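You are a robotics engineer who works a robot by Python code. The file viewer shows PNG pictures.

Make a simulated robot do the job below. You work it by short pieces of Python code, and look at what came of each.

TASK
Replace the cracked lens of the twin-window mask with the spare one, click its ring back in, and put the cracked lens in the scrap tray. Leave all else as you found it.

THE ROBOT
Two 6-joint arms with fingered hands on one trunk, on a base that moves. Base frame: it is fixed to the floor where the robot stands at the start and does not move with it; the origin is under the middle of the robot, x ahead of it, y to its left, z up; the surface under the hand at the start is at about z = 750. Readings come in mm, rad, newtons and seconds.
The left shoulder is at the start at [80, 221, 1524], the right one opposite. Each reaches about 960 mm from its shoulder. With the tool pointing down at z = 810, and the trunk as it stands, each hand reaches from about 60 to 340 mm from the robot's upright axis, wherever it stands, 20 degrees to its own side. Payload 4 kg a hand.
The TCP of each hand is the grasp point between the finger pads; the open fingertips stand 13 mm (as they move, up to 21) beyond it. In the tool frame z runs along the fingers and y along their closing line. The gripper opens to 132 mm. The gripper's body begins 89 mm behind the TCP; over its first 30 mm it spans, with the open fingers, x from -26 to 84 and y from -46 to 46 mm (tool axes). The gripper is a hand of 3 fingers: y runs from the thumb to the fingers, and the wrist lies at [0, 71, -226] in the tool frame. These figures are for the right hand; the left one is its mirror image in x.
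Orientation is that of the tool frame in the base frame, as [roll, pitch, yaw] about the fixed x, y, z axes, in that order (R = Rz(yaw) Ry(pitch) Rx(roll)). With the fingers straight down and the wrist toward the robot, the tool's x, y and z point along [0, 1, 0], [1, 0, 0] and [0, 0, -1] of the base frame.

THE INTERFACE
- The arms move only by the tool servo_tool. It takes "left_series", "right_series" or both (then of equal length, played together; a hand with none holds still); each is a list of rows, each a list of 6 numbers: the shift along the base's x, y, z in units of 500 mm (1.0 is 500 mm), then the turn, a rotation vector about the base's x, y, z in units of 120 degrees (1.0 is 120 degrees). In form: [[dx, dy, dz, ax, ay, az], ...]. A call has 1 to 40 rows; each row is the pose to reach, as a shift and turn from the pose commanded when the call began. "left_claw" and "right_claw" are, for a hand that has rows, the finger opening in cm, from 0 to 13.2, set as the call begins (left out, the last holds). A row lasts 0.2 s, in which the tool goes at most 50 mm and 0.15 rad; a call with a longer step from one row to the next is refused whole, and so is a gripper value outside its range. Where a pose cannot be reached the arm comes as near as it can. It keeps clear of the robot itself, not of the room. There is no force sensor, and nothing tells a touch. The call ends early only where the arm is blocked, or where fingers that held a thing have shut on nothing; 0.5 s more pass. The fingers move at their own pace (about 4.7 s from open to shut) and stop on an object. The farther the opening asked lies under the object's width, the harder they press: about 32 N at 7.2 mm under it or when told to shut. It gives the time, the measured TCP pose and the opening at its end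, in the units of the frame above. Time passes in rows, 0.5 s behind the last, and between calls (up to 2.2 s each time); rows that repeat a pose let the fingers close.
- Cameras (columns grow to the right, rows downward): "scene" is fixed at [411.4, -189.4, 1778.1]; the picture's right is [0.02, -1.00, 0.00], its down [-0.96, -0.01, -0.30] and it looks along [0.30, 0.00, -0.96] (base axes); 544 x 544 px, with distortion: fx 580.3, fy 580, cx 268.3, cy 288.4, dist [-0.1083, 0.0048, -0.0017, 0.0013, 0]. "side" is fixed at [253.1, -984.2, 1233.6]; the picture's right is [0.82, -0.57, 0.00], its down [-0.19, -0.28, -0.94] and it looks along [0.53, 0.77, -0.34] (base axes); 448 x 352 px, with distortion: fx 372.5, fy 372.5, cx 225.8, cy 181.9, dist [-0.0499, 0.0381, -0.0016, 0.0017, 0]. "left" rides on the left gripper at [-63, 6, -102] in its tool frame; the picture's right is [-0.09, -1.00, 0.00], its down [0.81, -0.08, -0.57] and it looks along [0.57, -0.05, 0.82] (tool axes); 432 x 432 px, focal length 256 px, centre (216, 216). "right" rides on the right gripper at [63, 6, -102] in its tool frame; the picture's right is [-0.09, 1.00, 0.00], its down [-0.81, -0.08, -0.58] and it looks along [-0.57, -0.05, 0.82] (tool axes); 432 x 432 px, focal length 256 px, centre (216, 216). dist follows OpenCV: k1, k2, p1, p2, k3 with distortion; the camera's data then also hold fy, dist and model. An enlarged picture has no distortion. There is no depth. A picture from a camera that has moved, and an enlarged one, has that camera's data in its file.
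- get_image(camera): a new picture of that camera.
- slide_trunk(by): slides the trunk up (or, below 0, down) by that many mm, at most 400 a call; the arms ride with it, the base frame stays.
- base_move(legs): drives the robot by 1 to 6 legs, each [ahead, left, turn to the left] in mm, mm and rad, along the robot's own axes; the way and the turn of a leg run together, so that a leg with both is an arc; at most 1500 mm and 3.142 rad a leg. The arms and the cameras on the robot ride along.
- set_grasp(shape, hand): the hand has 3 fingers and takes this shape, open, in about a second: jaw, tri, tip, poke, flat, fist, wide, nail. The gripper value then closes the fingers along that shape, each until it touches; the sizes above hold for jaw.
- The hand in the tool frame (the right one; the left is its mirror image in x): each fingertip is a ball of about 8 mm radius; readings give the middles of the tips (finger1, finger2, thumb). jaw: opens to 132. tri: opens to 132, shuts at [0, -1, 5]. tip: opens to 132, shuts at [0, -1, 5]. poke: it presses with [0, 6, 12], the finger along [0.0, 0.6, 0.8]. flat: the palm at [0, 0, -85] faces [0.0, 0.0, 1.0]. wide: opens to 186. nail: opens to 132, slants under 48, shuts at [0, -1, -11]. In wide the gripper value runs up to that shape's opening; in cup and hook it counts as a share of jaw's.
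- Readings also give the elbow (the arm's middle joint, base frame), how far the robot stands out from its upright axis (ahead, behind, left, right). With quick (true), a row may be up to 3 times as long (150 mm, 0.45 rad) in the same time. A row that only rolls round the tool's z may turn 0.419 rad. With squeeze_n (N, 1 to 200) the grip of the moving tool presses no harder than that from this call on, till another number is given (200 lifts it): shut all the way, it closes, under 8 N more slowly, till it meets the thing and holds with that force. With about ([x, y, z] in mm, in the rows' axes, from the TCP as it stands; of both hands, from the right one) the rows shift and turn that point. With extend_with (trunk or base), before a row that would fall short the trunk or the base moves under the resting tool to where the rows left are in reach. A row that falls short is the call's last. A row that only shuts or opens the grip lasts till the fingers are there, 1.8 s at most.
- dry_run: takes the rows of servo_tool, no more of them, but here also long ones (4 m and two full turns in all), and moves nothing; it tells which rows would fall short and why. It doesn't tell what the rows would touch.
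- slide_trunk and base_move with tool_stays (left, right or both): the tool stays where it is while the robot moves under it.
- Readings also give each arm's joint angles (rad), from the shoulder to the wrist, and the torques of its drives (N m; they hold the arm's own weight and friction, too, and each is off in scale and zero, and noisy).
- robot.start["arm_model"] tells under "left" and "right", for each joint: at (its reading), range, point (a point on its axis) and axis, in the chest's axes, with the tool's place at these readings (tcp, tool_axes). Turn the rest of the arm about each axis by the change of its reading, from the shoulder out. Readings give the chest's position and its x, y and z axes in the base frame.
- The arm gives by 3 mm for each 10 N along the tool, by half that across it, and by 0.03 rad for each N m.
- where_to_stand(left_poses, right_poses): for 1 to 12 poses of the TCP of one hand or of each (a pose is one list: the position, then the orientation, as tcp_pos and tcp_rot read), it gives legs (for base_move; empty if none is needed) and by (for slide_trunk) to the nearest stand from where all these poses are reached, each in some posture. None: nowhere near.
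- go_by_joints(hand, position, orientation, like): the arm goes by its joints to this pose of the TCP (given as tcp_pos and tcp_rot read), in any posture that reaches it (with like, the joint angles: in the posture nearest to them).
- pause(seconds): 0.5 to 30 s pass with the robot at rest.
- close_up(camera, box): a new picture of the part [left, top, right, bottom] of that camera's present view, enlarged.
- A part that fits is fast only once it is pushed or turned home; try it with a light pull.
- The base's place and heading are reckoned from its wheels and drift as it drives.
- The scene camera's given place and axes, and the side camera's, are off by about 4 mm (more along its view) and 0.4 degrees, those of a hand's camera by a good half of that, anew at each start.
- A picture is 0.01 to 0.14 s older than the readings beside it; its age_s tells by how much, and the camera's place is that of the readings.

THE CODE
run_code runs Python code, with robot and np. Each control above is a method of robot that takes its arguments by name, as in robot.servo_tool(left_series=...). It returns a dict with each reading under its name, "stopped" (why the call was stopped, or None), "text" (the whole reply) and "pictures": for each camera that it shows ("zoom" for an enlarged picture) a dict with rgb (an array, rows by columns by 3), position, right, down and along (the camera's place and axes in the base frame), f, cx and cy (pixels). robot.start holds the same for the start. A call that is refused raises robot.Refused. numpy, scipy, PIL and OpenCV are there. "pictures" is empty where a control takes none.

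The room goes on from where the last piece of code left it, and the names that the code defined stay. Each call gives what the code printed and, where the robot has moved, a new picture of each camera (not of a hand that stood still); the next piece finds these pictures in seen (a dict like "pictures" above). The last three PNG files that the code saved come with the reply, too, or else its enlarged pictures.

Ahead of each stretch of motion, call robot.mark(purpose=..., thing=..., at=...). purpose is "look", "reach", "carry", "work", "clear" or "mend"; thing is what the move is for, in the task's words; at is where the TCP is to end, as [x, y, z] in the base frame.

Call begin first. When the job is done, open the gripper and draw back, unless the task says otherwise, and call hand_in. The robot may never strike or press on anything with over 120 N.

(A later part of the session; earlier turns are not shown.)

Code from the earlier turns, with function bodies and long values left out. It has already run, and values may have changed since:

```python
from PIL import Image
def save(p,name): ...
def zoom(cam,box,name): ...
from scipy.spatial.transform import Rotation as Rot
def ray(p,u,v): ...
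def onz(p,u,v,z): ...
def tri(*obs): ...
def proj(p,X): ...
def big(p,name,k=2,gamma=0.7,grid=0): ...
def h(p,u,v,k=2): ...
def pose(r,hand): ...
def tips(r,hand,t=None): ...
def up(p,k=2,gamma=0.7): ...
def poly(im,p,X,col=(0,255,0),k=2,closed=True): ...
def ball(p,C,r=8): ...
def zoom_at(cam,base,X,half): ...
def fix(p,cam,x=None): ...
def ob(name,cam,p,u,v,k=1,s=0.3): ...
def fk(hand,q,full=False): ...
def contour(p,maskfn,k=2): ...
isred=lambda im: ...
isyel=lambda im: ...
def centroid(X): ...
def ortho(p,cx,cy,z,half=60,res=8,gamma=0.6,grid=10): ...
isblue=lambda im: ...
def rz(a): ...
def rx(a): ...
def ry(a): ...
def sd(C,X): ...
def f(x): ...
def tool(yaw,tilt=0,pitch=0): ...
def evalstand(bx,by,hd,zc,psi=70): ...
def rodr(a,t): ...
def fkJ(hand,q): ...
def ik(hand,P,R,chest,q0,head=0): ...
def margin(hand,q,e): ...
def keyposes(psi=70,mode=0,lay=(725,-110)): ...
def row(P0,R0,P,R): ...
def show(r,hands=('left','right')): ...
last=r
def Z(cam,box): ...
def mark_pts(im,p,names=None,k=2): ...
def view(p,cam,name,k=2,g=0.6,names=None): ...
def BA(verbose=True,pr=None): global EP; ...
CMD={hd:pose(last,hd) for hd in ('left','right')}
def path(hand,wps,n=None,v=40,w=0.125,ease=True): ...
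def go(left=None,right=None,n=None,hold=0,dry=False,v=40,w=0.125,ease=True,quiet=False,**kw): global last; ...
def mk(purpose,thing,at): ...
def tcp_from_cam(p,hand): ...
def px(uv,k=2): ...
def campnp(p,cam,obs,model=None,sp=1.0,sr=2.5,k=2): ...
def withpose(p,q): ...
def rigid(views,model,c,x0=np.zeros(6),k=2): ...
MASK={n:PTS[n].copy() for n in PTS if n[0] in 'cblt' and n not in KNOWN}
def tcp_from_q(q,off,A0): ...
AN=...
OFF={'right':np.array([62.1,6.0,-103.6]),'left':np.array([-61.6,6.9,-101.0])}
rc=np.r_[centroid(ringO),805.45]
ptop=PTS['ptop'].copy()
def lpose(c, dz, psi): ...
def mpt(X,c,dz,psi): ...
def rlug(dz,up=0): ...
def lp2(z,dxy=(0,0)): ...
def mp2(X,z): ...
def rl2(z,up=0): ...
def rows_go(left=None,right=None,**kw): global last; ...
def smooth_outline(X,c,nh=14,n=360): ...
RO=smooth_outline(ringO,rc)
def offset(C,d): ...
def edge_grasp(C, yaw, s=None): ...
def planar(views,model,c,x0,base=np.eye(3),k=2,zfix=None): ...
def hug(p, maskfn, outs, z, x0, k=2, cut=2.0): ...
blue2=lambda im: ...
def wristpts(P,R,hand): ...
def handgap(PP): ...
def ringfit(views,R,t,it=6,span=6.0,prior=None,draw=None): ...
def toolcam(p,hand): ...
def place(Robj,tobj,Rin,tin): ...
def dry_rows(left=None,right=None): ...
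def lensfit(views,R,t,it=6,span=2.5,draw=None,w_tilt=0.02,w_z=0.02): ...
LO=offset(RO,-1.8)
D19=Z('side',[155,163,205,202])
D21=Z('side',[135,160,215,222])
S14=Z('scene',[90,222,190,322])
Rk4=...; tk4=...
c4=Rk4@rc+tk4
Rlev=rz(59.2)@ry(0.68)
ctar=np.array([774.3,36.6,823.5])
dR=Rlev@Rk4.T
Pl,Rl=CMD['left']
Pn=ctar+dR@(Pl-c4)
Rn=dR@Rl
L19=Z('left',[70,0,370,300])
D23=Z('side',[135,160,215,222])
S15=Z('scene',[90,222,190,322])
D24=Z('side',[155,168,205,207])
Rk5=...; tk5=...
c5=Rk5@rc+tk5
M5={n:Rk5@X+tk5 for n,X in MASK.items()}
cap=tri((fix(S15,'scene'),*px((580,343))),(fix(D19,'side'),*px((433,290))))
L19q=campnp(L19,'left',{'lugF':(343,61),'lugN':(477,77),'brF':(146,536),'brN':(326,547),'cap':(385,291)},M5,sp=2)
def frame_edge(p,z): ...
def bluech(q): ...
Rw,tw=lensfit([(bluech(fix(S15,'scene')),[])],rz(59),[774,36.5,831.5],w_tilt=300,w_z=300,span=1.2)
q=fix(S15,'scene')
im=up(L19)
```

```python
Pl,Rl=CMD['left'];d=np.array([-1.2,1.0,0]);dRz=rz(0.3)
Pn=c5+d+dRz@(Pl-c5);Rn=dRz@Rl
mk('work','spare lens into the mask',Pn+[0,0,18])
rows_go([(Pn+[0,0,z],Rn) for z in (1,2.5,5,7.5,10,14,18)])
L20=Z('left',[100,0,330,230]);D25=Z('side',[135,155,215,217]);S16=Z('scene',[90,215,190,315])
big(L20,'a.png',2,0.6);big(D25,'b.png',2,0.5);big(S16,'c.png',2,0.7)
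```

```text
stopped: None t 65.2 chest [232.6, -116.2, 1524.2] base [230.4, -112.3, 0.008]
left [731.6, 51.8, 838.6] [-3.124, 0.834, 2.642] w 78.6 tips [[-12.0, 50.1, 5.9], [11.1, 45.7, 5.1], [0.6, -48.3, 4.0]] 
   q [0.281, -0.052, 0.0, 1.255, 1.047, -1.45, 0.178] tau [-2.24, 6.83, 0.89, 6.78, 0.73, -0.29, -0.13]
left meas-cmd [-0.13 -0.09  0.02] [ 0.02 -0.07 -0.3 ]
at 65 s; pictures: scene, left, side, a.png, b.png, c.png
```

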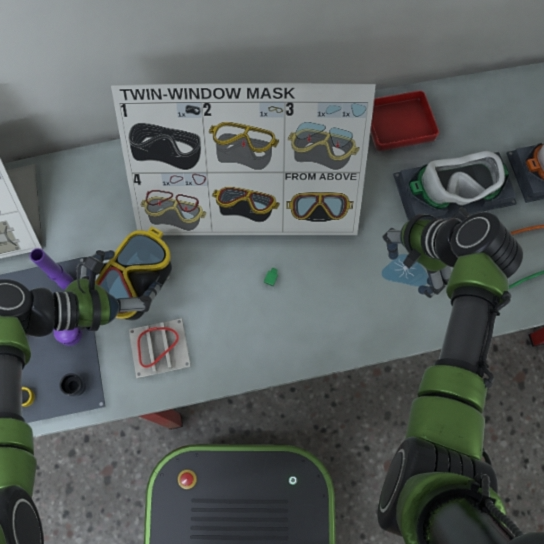

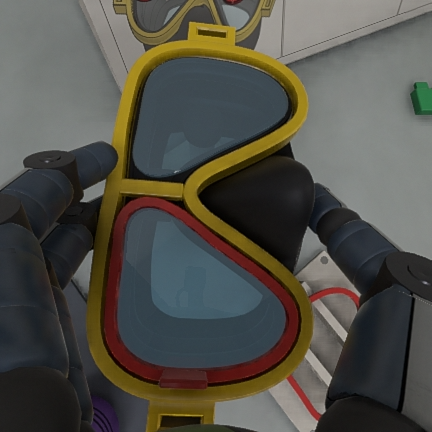

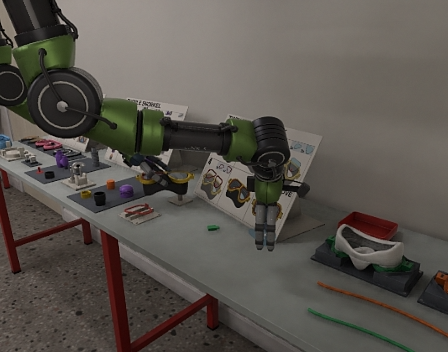

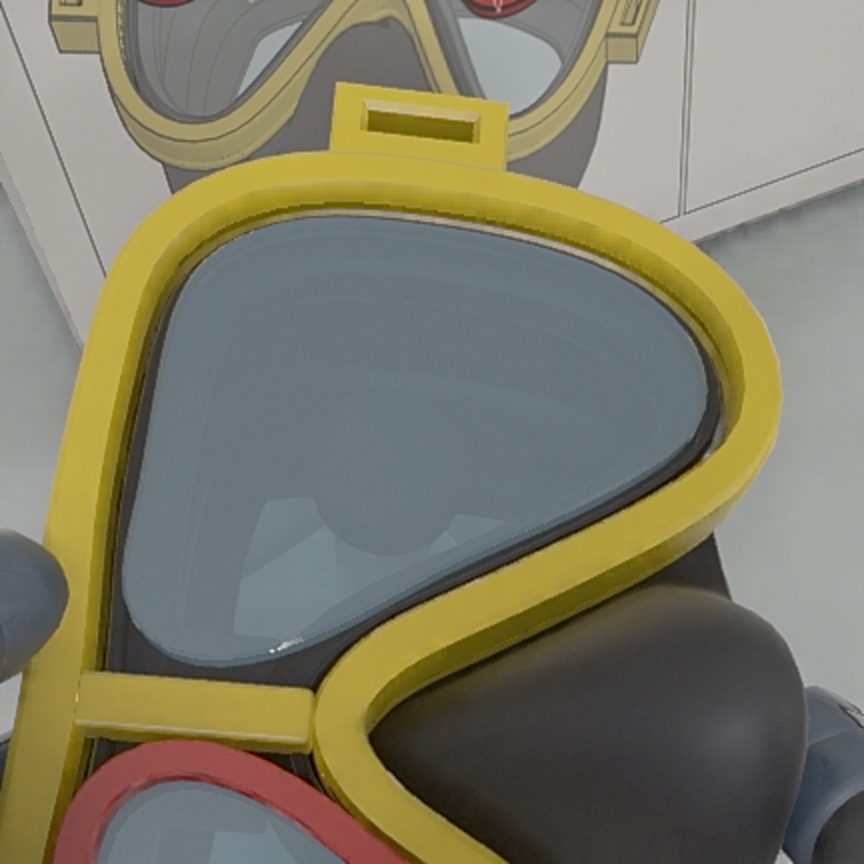

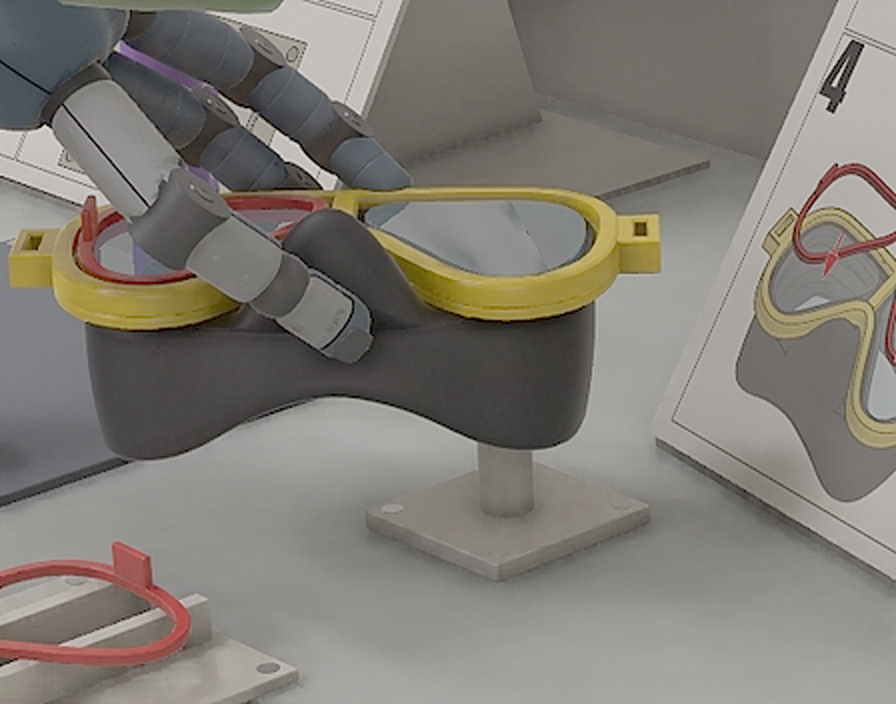

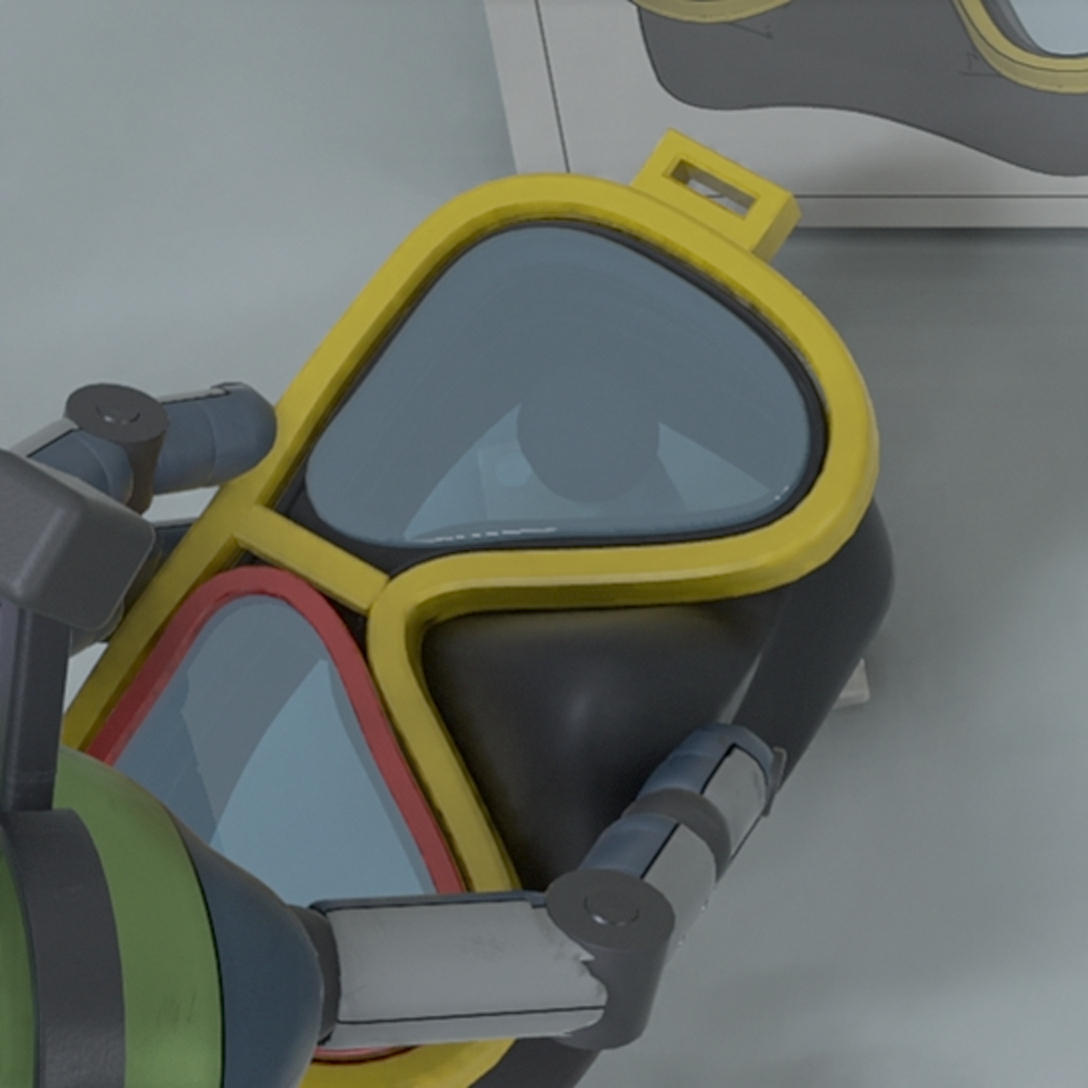

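```python
c6=c5+d+[0,0,18];R6_=dRz@Rk5;Pl,Rl=CMD['left']
def lp3(c,R):
    dR=R@R6_.T;return np.array(c,float)+dR@(Pl-c6),dR@Rl
home=rc+[-9,12,0]
lev=lambda a:rz(a)@ry(0.68)
WL=[lp3(c6+[0,0,52],lev(59)),lp3([752,-20,905],lev(52)),lp3([680,-130,880],lev(26)),lp3(home+[0,3,25],lev(2)),lp3(home+[0,0,3],np.eye(3))]
PP=go(WL,dry=True,v=26)
g=np.array([[x,y,z] for x in np.linspace(590,686,8) for y in np.linspace(-250,-92,16) for z in (750,)])
for P,R in zip(*PP['left']):
    X=((g-rc)@R6_.T+c6-Pl)@(R@Rl.T).T+P
    near=np.linalg.norm(X[:,:2]-ptop[:2],axis=1)<25;nr=np.linalg.norm(X[:,:2]-[622,12],axis=1)<60
    cc=(c6-Pl)@(R@Rl.T).T+P
    print(cc.round(1),'post',(X[near,2].min()-830).round(0) if near.any() else '-','ring',(X[nr,2].min()-778).round(0) if nr.any() else '-')
for y in (-5,0,3,6):
    for s in (-7,-8.5): print(y,edge_grasp(RO,y,s))
gA=edge_grasp(RO,0,-8)
for dz in (45,13,5):
    q,e=ik('left',home+gA+[0,0,dz],tool(1),np.array(last['chest position']),[-.6,.5,0,.8,.3,-1.8,.5],0.008);print(dz,q,e)
```

```text
left 16 margins [0.55 0.53 0.5  0.46 0.45 0.45 0.4  0.36 0.33 0.31 0.28 0.26 0.25 0.27 0.3  0.3 ] q [-0.25  0.25  0.    0.75  0.81 -1.69 -0.25]
every row is in reach
left fingertips at the last pose, as now bent (base frame): [[680.0, -169.0, 810.0], [676.0, -153.0, 793.0], [582.0, -163.0, 801.0]]
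[773.4  35.5 847.5] post -38.0 ring 15.0
[773.4  35.5 863.4] post -22.0 ring 31.0
[773.4  35.5 884.7] post -1.0 ring 52.0
[771.9  31.4 897.2] post 11.0 ring 64.0
[761.5   2.9 903.4] post 17.0 ring 70.0
[748.6 -26.9 904.9] post - ring 71.0
[733.1 -53.1 902.2] post - ring 68.0
[715.5 -78.5 896.8] post - ring 63.0
[ 697.9 -103.   889.6] post - ring 56.0
[ 682.2 -126.3  881.4] post - ring 47.0
[ 667.7 -150.6  871.5] post - ring 38.0
[ 653.1 -175.4  857.7] post - ring -
[ 641.5 -194.1  840.8] post - ring -
[ 637.2 -200.7  825.2] post - ring -
[ 637.3 -202.3  812.8] post - ring -
[ 637.5 -202.5  808.4] post - ring -
s -7 fingers [40.2 38.2] thumb -49.8 width 73.1 slopes [-4.83 24.24 10.72]
-5 [-5.4  -6.55  0.  ]
s -8.5 fingers [40.3 37.5] thumb -50.0 width 72.9 slopes [-4.8  27.85  5.87]
-5 [-5.78 -8.03  0.  ]
s -7 fingers [40.5 38. ] thumb -51.0 width 74.2 slopes [-0.83 22.4   2.77]
0 [-5.37 -7.    0.  ]
s -8.5 fingers [40.5 37.3] thumb -51.0 width 73.9 slopes [-0.24 25.74 -0.41]
0 [-5.54 -8.5   0.  ]
s -7 fingers [40.7 37.8] thumb -51.4 width 74.6 slopes [ 1.3  20.72 -0.52]
3 [-5.19 -7.28  0.  ]
s -8.5 fingers [40.7 37.2] thumb -51.3 width 74.2 slopes [ 1.9 23.8 -5. ]
3 [-5.24 -8.79  0.  ]
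s -7 fingers [41.1 37.5] thumb -51.6 width 74.9 slopes [ 4.11 20.15 -4.9 ]
6 [-4.9  -7.55  0.  ]
s -8.5 fingers [41.  36.9] thumb -51.5 width 74.4 slopes [ 4.14 23.   -7.69]
6 [-4.83 -9.05  0.  ]
s -8 fingers [40.5 37.6] thumb -51.0 width 74.0 slopes [-0.46 24.05 -0.41]
45 [-0.68  0.41  0.    0.91  0.44 -1.87  0.7 ] 0.0006589318491070245
13 [-0.68  0.47  0.    0.71  0.43 -1.74  0.64] 0.00270143925029841
5 [-0.68  0.49  0.    0.64  0.43 -1.7   0.62] 0.007203915127923367
at 65 s; pictures: scene, side
```

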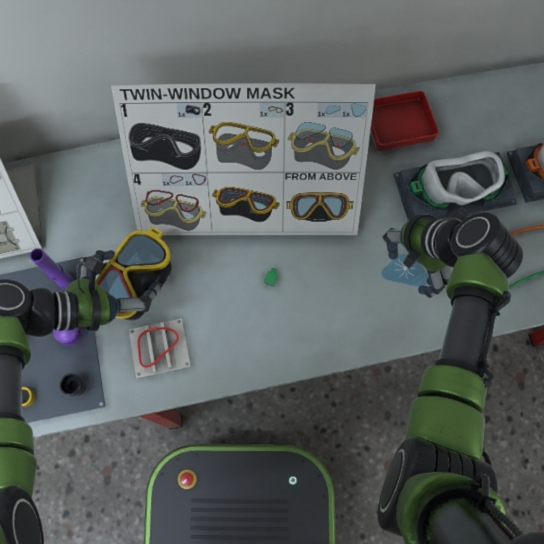

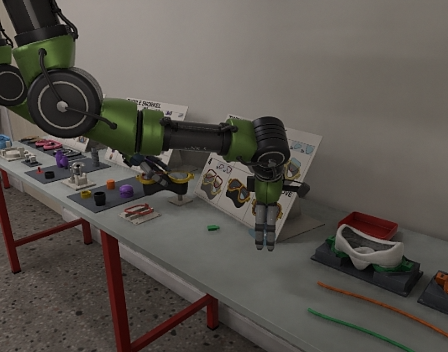

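```python
home=rc.copy()
WL=[lp3(c6+[0,0,55],lev(59)),lp3([752,-20,905],lev(52)),lp3([685,-135,880],lev(26)),lp3(home+[0,3,25],lev(2)),lp3(home+[0,0,2.5],np.eye(3))]
mk('carry','twin-window mask',WL[-1][0])
go(WL,v=24)
L21=Z('left',[100,0,330,230]);D26=Z('side',[138,198,210,254]);S17=Z('scene',[200,275,320,395])
big(L21,'a.png',2,0.6);view(D26,'side','b.png',2,0.5,names=['lugF','lugN','lugNb','brF','brN']);view(S17,'scene','c.png',2,0.7,names=['lugF','lugN','brF','brN'])
```

```text
stopped: None t 69.3 chest [232.0, -116.4, 1524.5] base [230.4, -112.3, 0.008]
left [640.7, -169.3, 804.5] [3.128, 0.84, 1.588] w 78.5 tips [[-12.0, 50.1, 5.9], [11.1, 45.7, 5.1], [0.6, -48.3, 4.0]] 
   q [-0.267, 0.286, 0.0, 0.709, 0.82, -1.665, -0.257] tau [-2.02, 12.82, 0.83, 5.69, 0.45, -0.78, -0.16]
left meas-cmd [1.4  0.99 0.11] [-0.26 -0.32 -0.25]
at 69 s; pictures: scene, left, side, a.png, b.png, c.png
```

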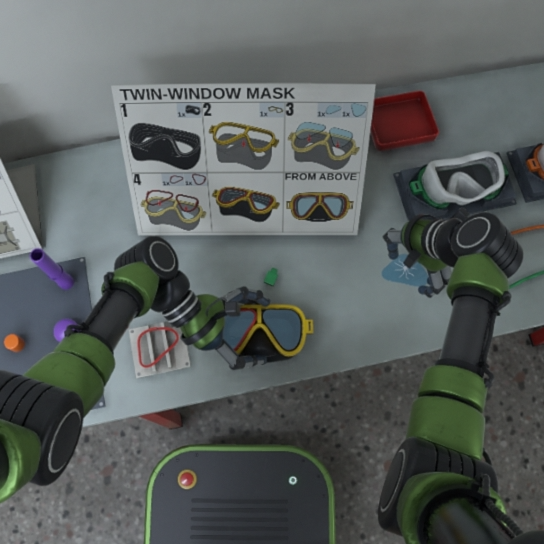

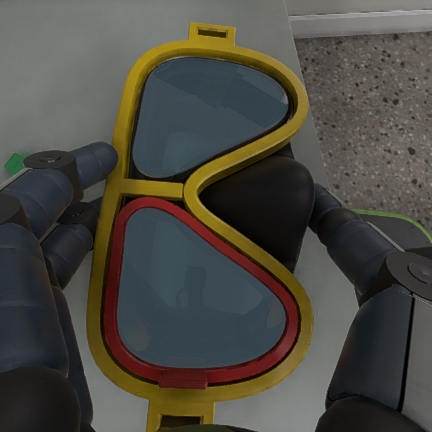

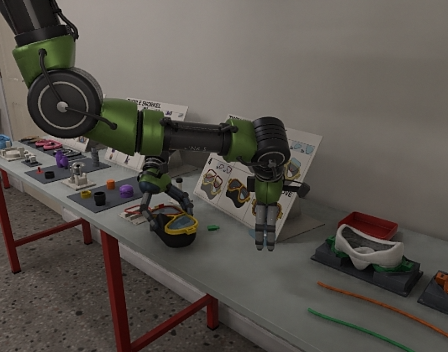

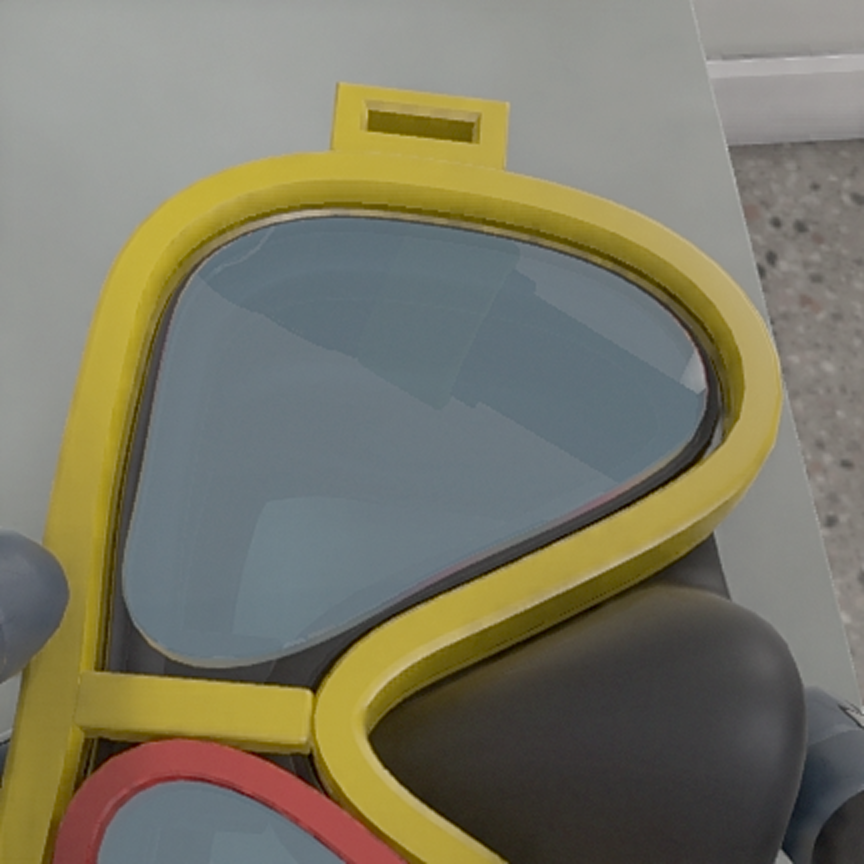

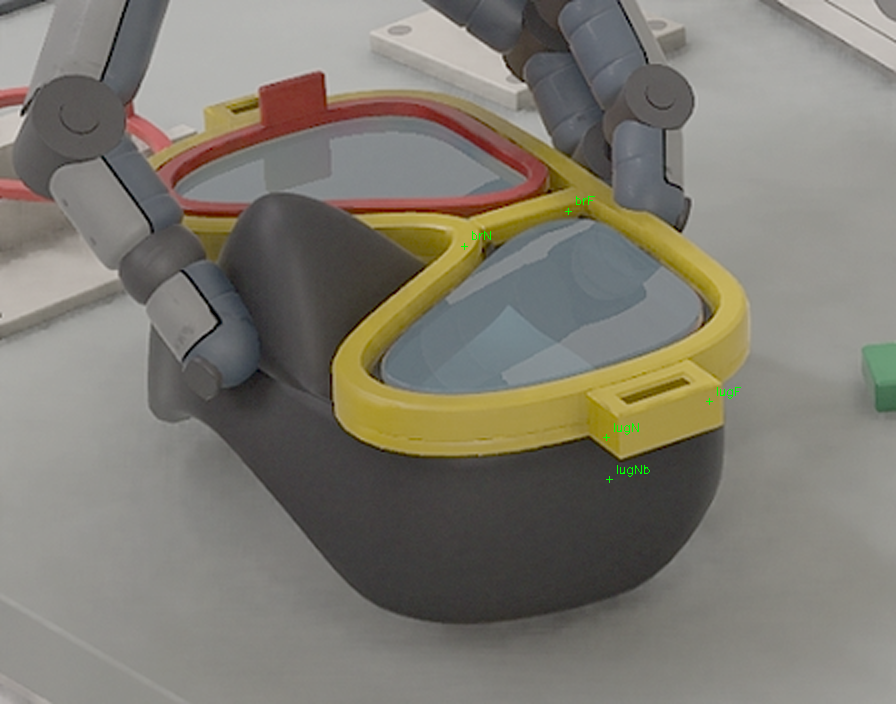

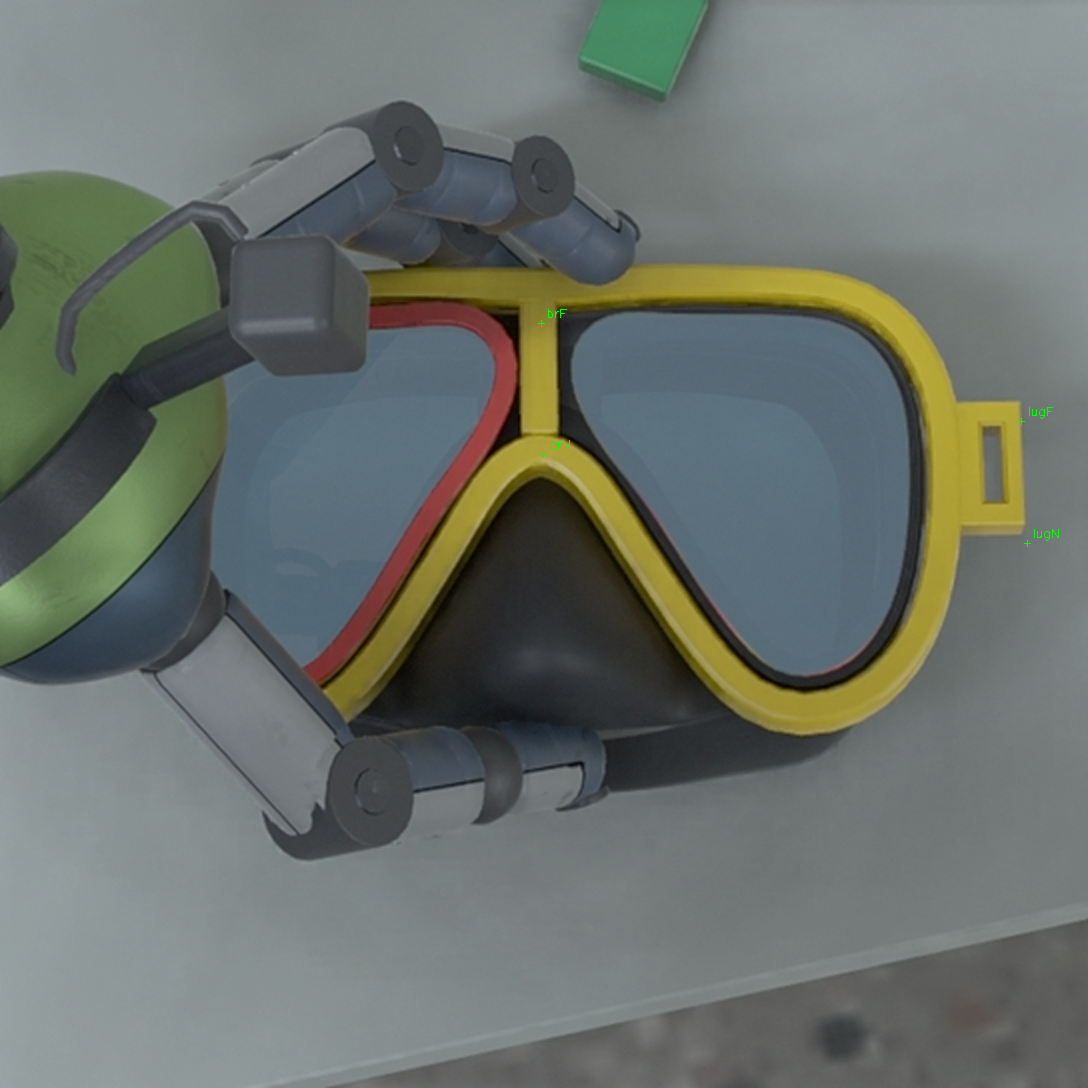

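```python
S18=Z('scene',[125,312,195,382]);D27=Z('side',[115,192,165,232])
Rr_,tr_=ringfit([fix(S18,'scene'),fix(D27,'side')],rz(100),[622.5,15.5,766.9],draw='a.png')
yawR=Rot.from_matrix(Rr_).as_euler('xyz',degrees=True)[2]
gR=edge_grasp(RO,182);Rg2=tool(yawR+182-360);Pg4=np.r_[tr_[:2],766.9+4.6]+rz(yawR)@gR;print(Pg4)
Pl,Rl=CMD['left'];Pd=Pl+[-1,0,-3.2];zb=-Rl[:,2]
WL=[(Pd+zb*40+[0,0,12],rz(0)@Rl),(np.array([628,-70,868.]),tool(-12,-30,-12)),(np.array([620,-10,850.]),tool(-48,-10,-15)),(Pg4+[0,0,32],Rg2)]
sv=CMD['left'];CMD['left']=(Pd,Rl)
nn=path('left',WL);Lrows=[(Pd,Rl)]*2+list(zip(*path('left',WL,nn)));CMD['left']=sv
dry_rows(Lrows+[(Pg4,Rg2)])
for P,R in Lrows[2:]:
    X=np.array([[12,59,5],[-12,59,5],[0,-60,4]])@R.T+P;print(X.round(0).tolist())
q=[-.4,.1,0,1,-.5,-1.6,-1]
for P,R in [(Pg4,Rg2),(Pg4+[0,-40,80],tool(-100)),(np.array([640,-150,860]),tool(-150)),(rc+gR+[0,0,30],tool(-178)),(rc+gR+[0,0,12],tool(-178))]:
    q,e=ik('left',P,R,np.array(last['chest position']),q,0.008);print(q,e)
```

```text
ringfit n [103, 53] rms 0.142 [623.9   14.88 767.25] [  0.41  -0.05 100.23]
s 7.5 fingers [47.9 47.9] thumb -40.2 width 72.1 slopes [-29.77  31.2    3.87]
[632.15  12.22 771.5 ]
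left margins [ 0.18  0.18  0.24  0.27  0.19  0.12  0.06  0.04  0.01 -0.01 -0.01  0.01  0.03  0.06  0.08  0.11  0.14  0.19  0.22  0.24  0.25  0.34] q [-0.45  0.09  0.    1.11 -0.53 -1.66 -0.83] max step 32.0 0.12132170736665687
hand gap [228. 228. 230. 237. 250. 269. 291. 307. 315. 322. 326. 330. 332. 334. 333. 332. 318. 304. 294. 288. 286. 280.]
every row is in reach
left fingertips at the last pose, as now bent (base frame): [[630.0, -39.0, 766.0], [653.0, -30.0, 766.0], [622.0, 59.0, 767.0]]
[[697.0, -161.0, 794.0], [698.0, -177.0, 812.0], [578.0, -172.0, 803.0]]
[[697.0, -152.0, 808.0], [697.0, -168.0, 826.0], [578.0, -163.0, 818.0]]
[[696.0, -136.0, 827.0], [697.0, -152.0, 845.0], [577.0, -147.0, 836.0]]
[[695.0, -114.0, 844.0], [694.0, -132.0, 860.0], [576.0, -122.0, 846.0]]
[[692.0, -90.0, 859.0], [689.0, -109.0, 873.0], [572.0, -93.0, 853.0]]
[[689.0, -71.0, 868.0], [685.0, -91.0, 880.0], [570.0, -69.0, 854.0]]
[[687.0, -62.0, 870.0], [680.0, -82.0, 881.0], [569.0, -48.0, 852.0]]
[[684.0, -55.0, 870.0], [675.0, -75.0, 880.0], [569.0, -29.0, 848.0]]
[[680.0, -51.0, 868.0], [669.0, -70.0, 877.0], [570.0, -11.0, 844.0]]
[[677.0, -47.0, 866.0], [663.0, -66.0, 873.0], [572.0, 5.0, 840.0]]
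[[673.0, -45.0, 862.0], [657.0, -62.0, 868.0], [575.0, 19.0, 835.0]]
[[669.0, -44.0, 858.0], [651.0, -60.0, 862.0], [580.0, 31.0, 831.0]]
[[666.0, -44.0, 850.0], [646.0, -58.0, 853.0], [585.0, 42.0, 827.0]]
[[663.0, -43.0, 840.0], [642.0, -55.0, 842.0], [592.0, 51.0, 822.0]]
[[660.0, -43.0, 828.0], [639.0, -53.0, 829.0], [600.0, 60.0, 816.0]]
[[658.0, -42.0, 816.0], [636.0, -50.0, 816.0], [608.0, 66.0, 809.0]]
[[657.0, -43.0, 806.0], [634.0, -49.0, 807.0], [614.0, 69.0, 804.0]]
[[657.0, -43.0, 800.0], [633.0, -48.0, 801.0], [618.0, 70.0, 801.0]]
[[656.0, -43.0, 798.0], [633.0, -48.0, 798.0], [619.0, 71.0, 800.0]]
[-0.45  0.09  0.    1.11 -0.53 -1.66 -0.83] 0.00042443609792506415
[-0.58 -0.    0.    1.47 -0.64 -1.74 -1.19] 0.0013590795745902534
[-0.83  0.06  0.    1.42 -0.69 -1.36 -1.69] 0.023456905392568023
[-0.9   0.15  0.    1.23 -0.64 -1.03 -1.97] 0.0007385397699439364
[-0.9   0.17  0.    1.16 -0.67 -0.98 -1.93] 0.003857263126941971
at 69 s; pictures: scene, side, a.png
```

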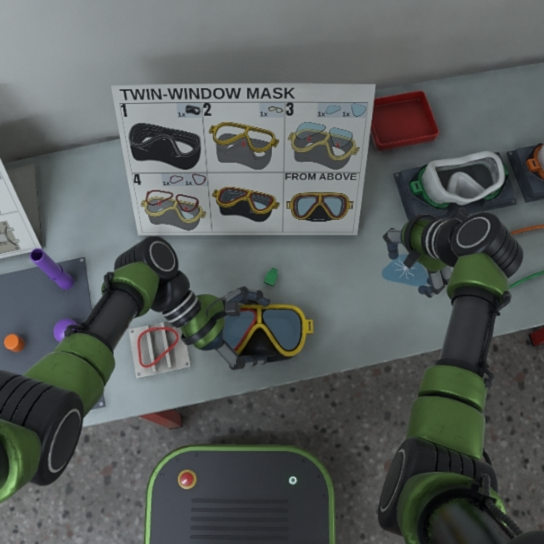

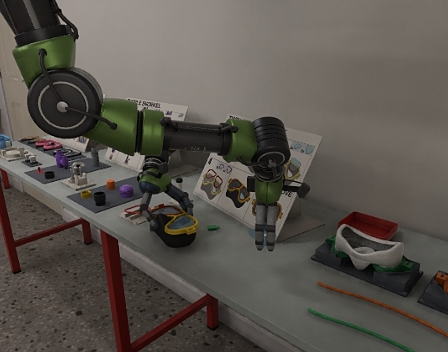

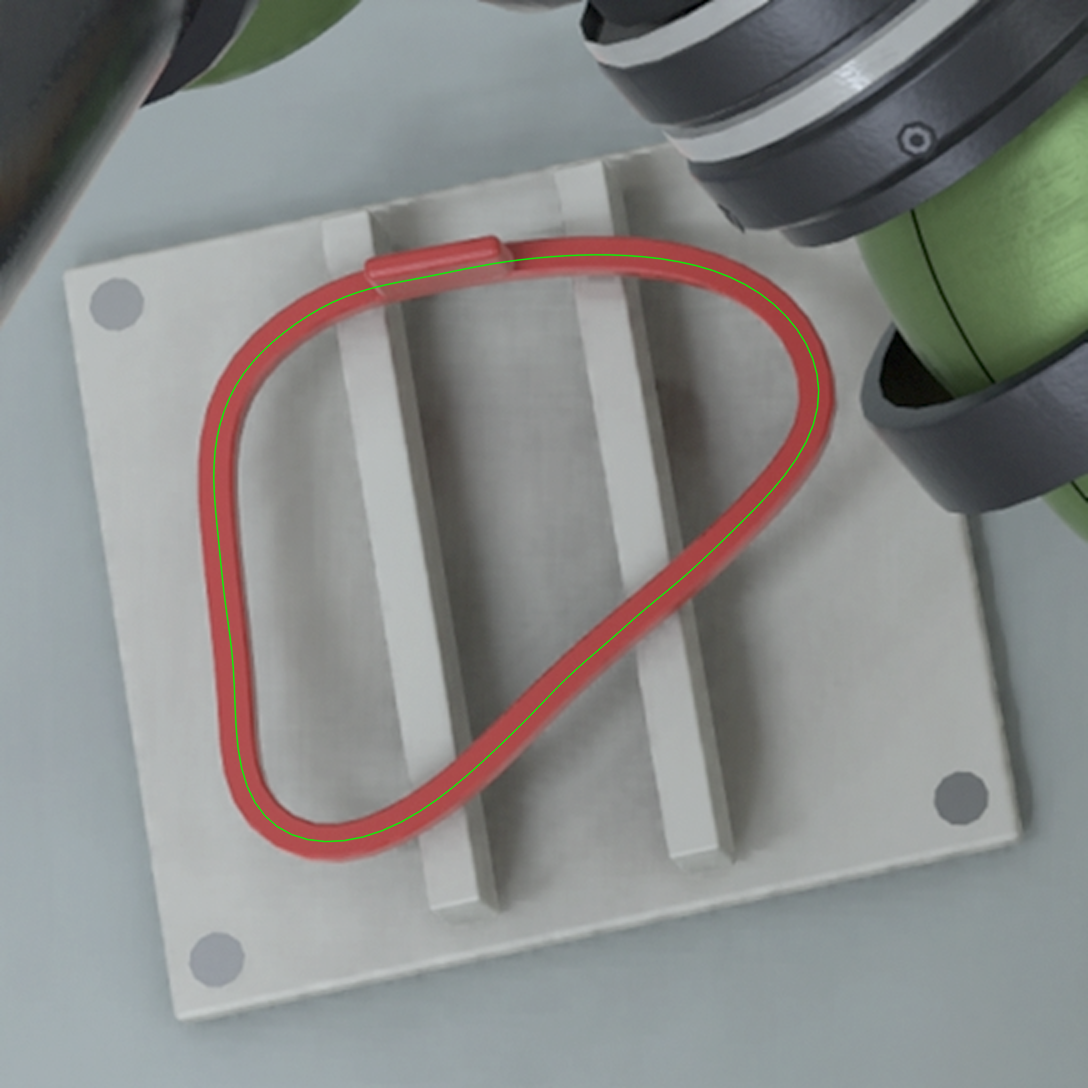

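```python
mk('carry','twin-window mask',Pd)
go([(Pd,Rl)],n=2)
WL=[(Pd+zb*40+[1,0,12],Rl),(np.array([628,-70,866.]),tool(-12,-30,-16)),(np.array([620,-10,848.]),tool(-48,-10,-15)),(Pg4+[0,0,28],Rg2)]
nn=path('left',WL);Lrows=[(Pd,Rl)]*3+list(zip(*path('left',WL,nn)))
mk('reach','ring',Pg4)
rows_go(Lrows,left_claw=10.5)
L22=Z('left',[60,0,380,320]);D28=Z('side',[138,198,210,254]);S19=Z('scene',[245,290,325,370]);S20=Z('scene',[200,275,320,395]);D29=Z('side',[150,205,210,255])
view(L22,'left','a.png');view(D28,'side','b.png',2,0.5,names=['lugF','lugN','lugNb','brF','brN']);view(S19,'scene','c.png',2,0.7,names=['lugF','lugN','brF','brN'])
```

```text
stopped: None t 70.0 chest [231.9, -116.3, 1524.6] base [230.4, -112.3, 0.008]
left [639.4, -171.3, 800.7] [3.128, 0.838, 1.59] w 78.5 tips [[-12.0, 50.1, 5.9], [11.1, 45.7, 5.1], [0.6, -48.3, 4.0]] 
   q [-0.269, 0.291, 0.0, 0.684, 0.82, -1.651, -0.267] tau [-2.08, 11.62, 0.9, 5.13, 0.55, -0.53, -0.09]
left meas-cmd [ 1.1  -1.01 -0.49] [-0.15 -0.32 -0.14]
stopped: None t 75.7 chest [231.7, -116.4, 1523.5] base [230.4, -112.3, 0.008]
left [631.1, 12.6, 799.3] [3.135, 0.006, 0.205] w 105.3 tips [[-12.2, 61.6, 4.8], [11.6, 60.3, 5.9], [-0.2, -62.4, 4.7]] 
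   q [-0.45, 0.038, 0.0, 1.271, -0.541, -1.747, -0.897] tau [-2.52, 8.15, 0.53, 6.48, -0.79, -0.43, 0.06]
left meas-cmd [-1.05  0.38 -0.2 ] [-0.44  0.26 -0.48]
at 76 s; pictures: scene, left, side, a.png, b.png, c.png
```

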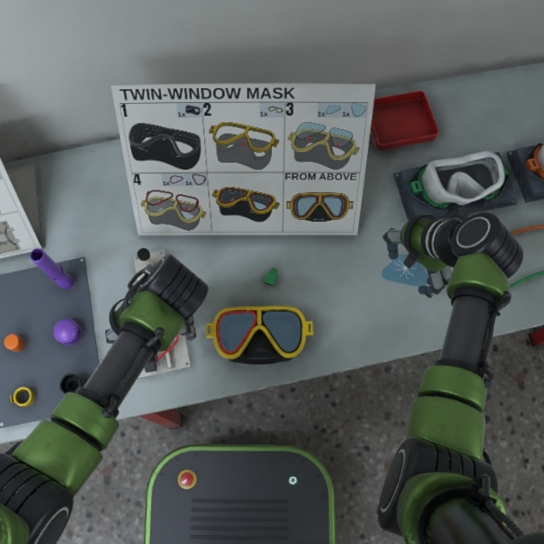

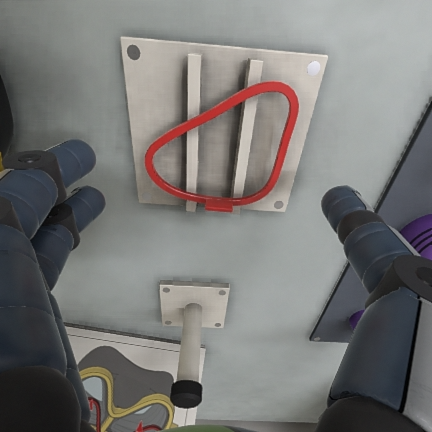

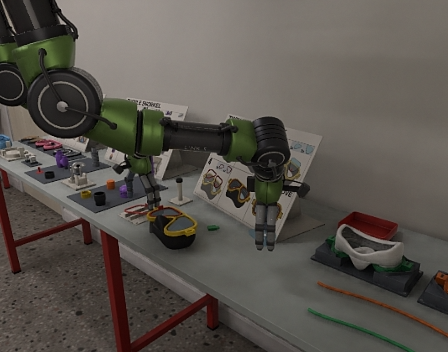

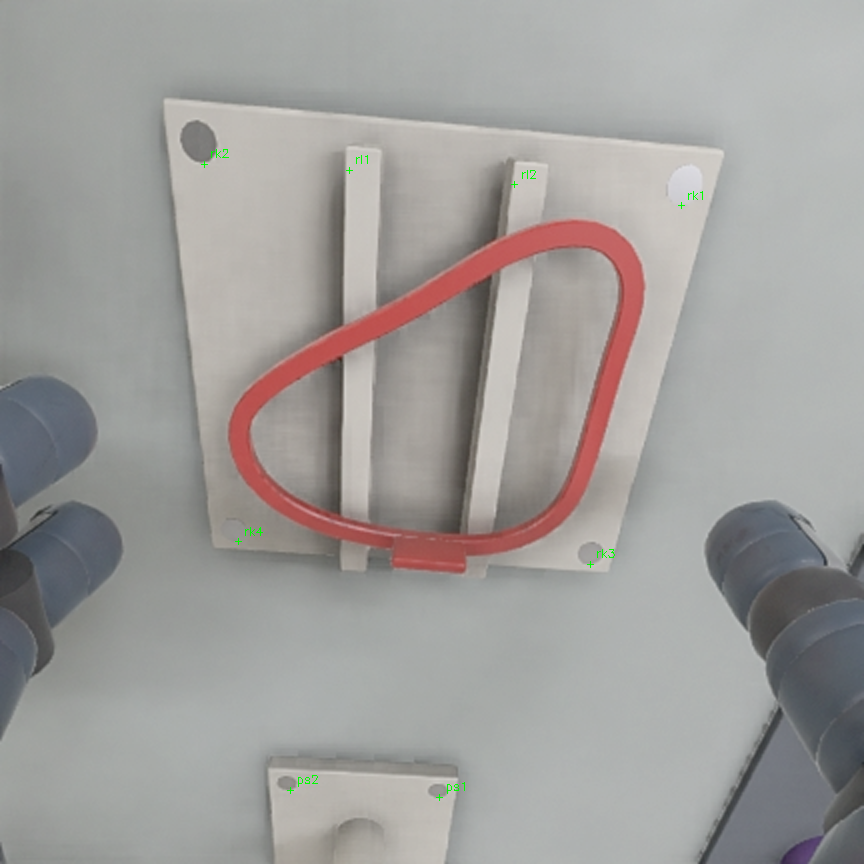

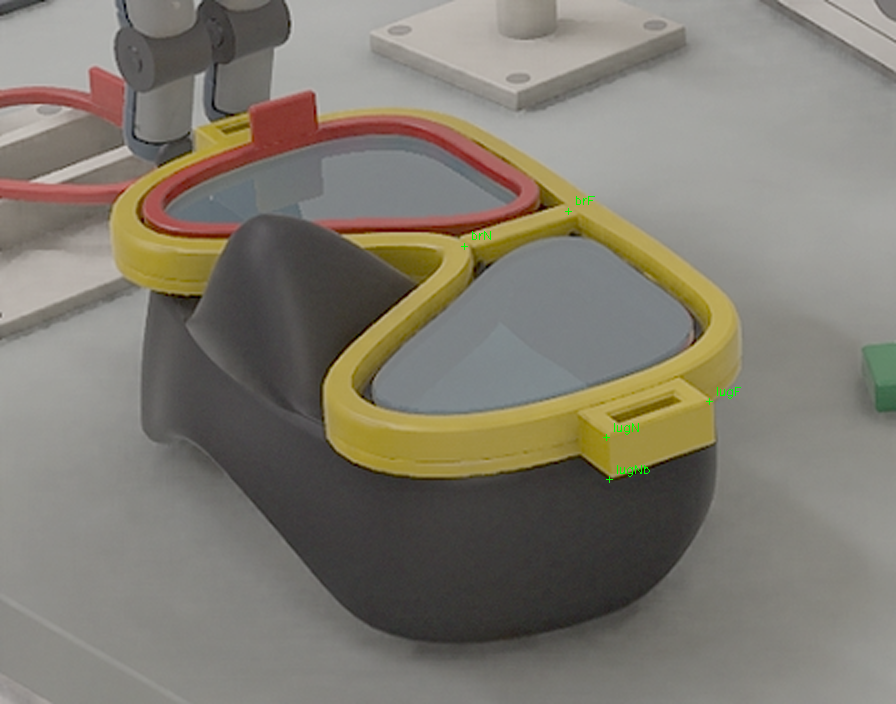

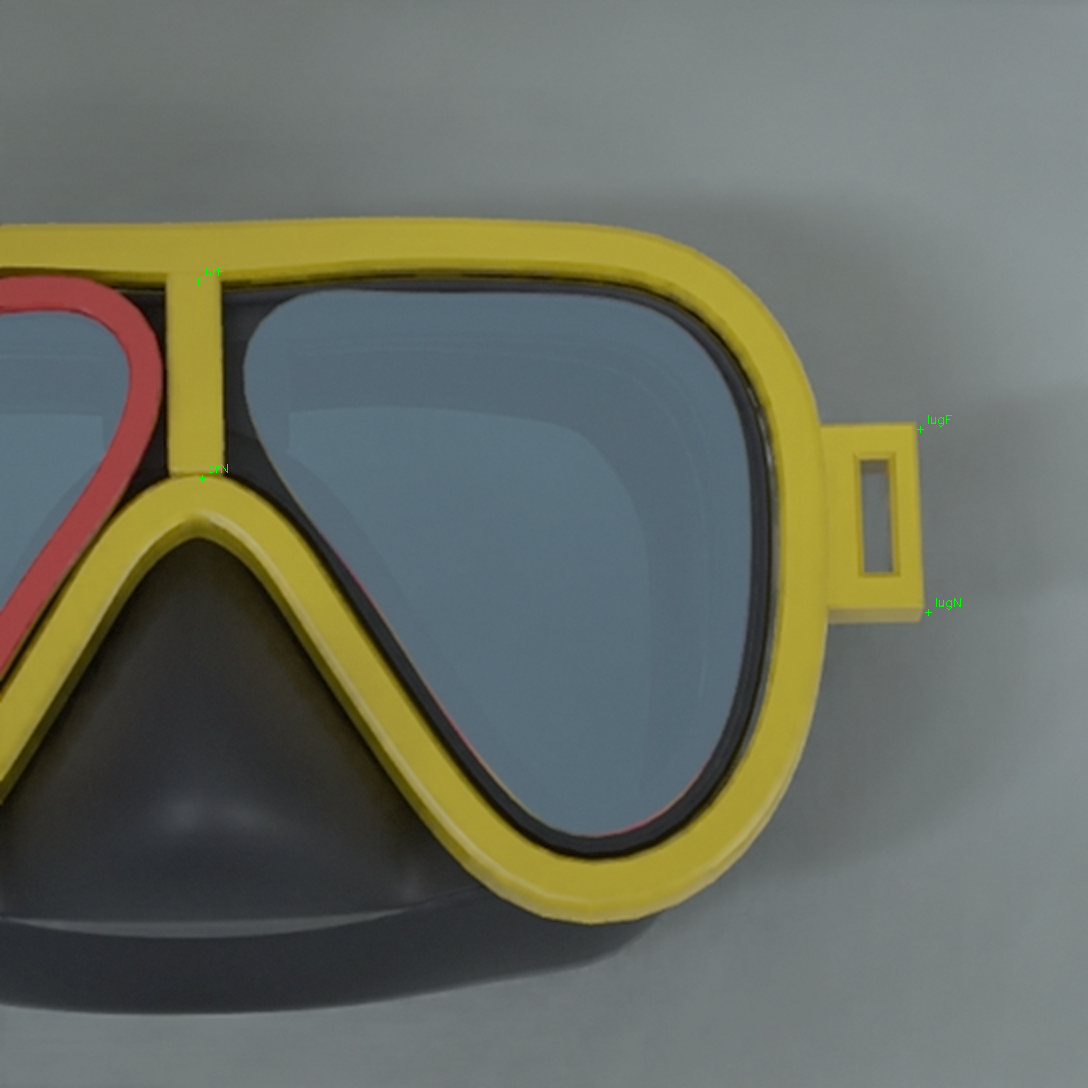

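```python
L22q=campnp(L22,'left',{'rk2':(199,141),'rk1':(685,185),'rk4':(234,529),'rk3':(590,553),'rl1':(347,148),'rl2':(515,162),'ps2':(286,782),'ps1':(438,790)},sp=2.5)
P,R=tcp_from_q(L22q,OFF['left'],AN['left']);print(P,CMD['left'][0],Rot.from_matrix(R@CMD['left'][1].T).as_rotvec(degrees=True))
Ra,ta=ringfit([L22q],Rr_,tr_)
Rb2,tb2=ringfit([toolcam(L22,'left')],R.T@Rr_,R.T@(tr_-P));print('want',Rg2.T@(np.r_[tr_[:2],766.9]-Pg4-[0,0,28]),Rot.from_matrix(Rg2.T@rz(yawR)).as_euler('xyz',degrees=True))
TT=P+np.array([[12,61,5.2],[-12,61,5.2],[0,-62,4.3]])@R.T
D30=Z('side',[118,178,173,221]);q=fix(D30,'side');im=up(D30,2,0.5)
for C in TT: poly(im,q,ball(q,C))
Image.fromarray(im).save('a.png')
im=up(L22)
for C in TT: poly(im,L22q,ball(L22q,C))
Image.fromarray(im).save('b.png')
S21=Z('scene',[100,290,200,390]);q=fix(S21,'scene');im=up(S21,2,0.5)
for C in TT: poly(im,q,ball(q,C))
Image.fromarray(im).save('c.png')
```

```text
pnp left [ 0.15  2.39  1.97 -1.77  1.37 -2.6 ] rms 0.13431815483259973
[633.4   12.03 798.71] [632.15  12.22 799.5 ] [-0.22  0.17 -0.14]
ringfit n [103] rms 0.09 [623.59  14.86 767.44] [ 0.09  0.77 99.94]
ringfit n [103] rms 0.091 [-8.9  -5.35 31.28] [179.86  -0.53 -88.  ]
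want [-7.5  -4.35 32.6 ] [180.   0. -88.]
at 76 s; pictures: a.png, b.png, c.png
```

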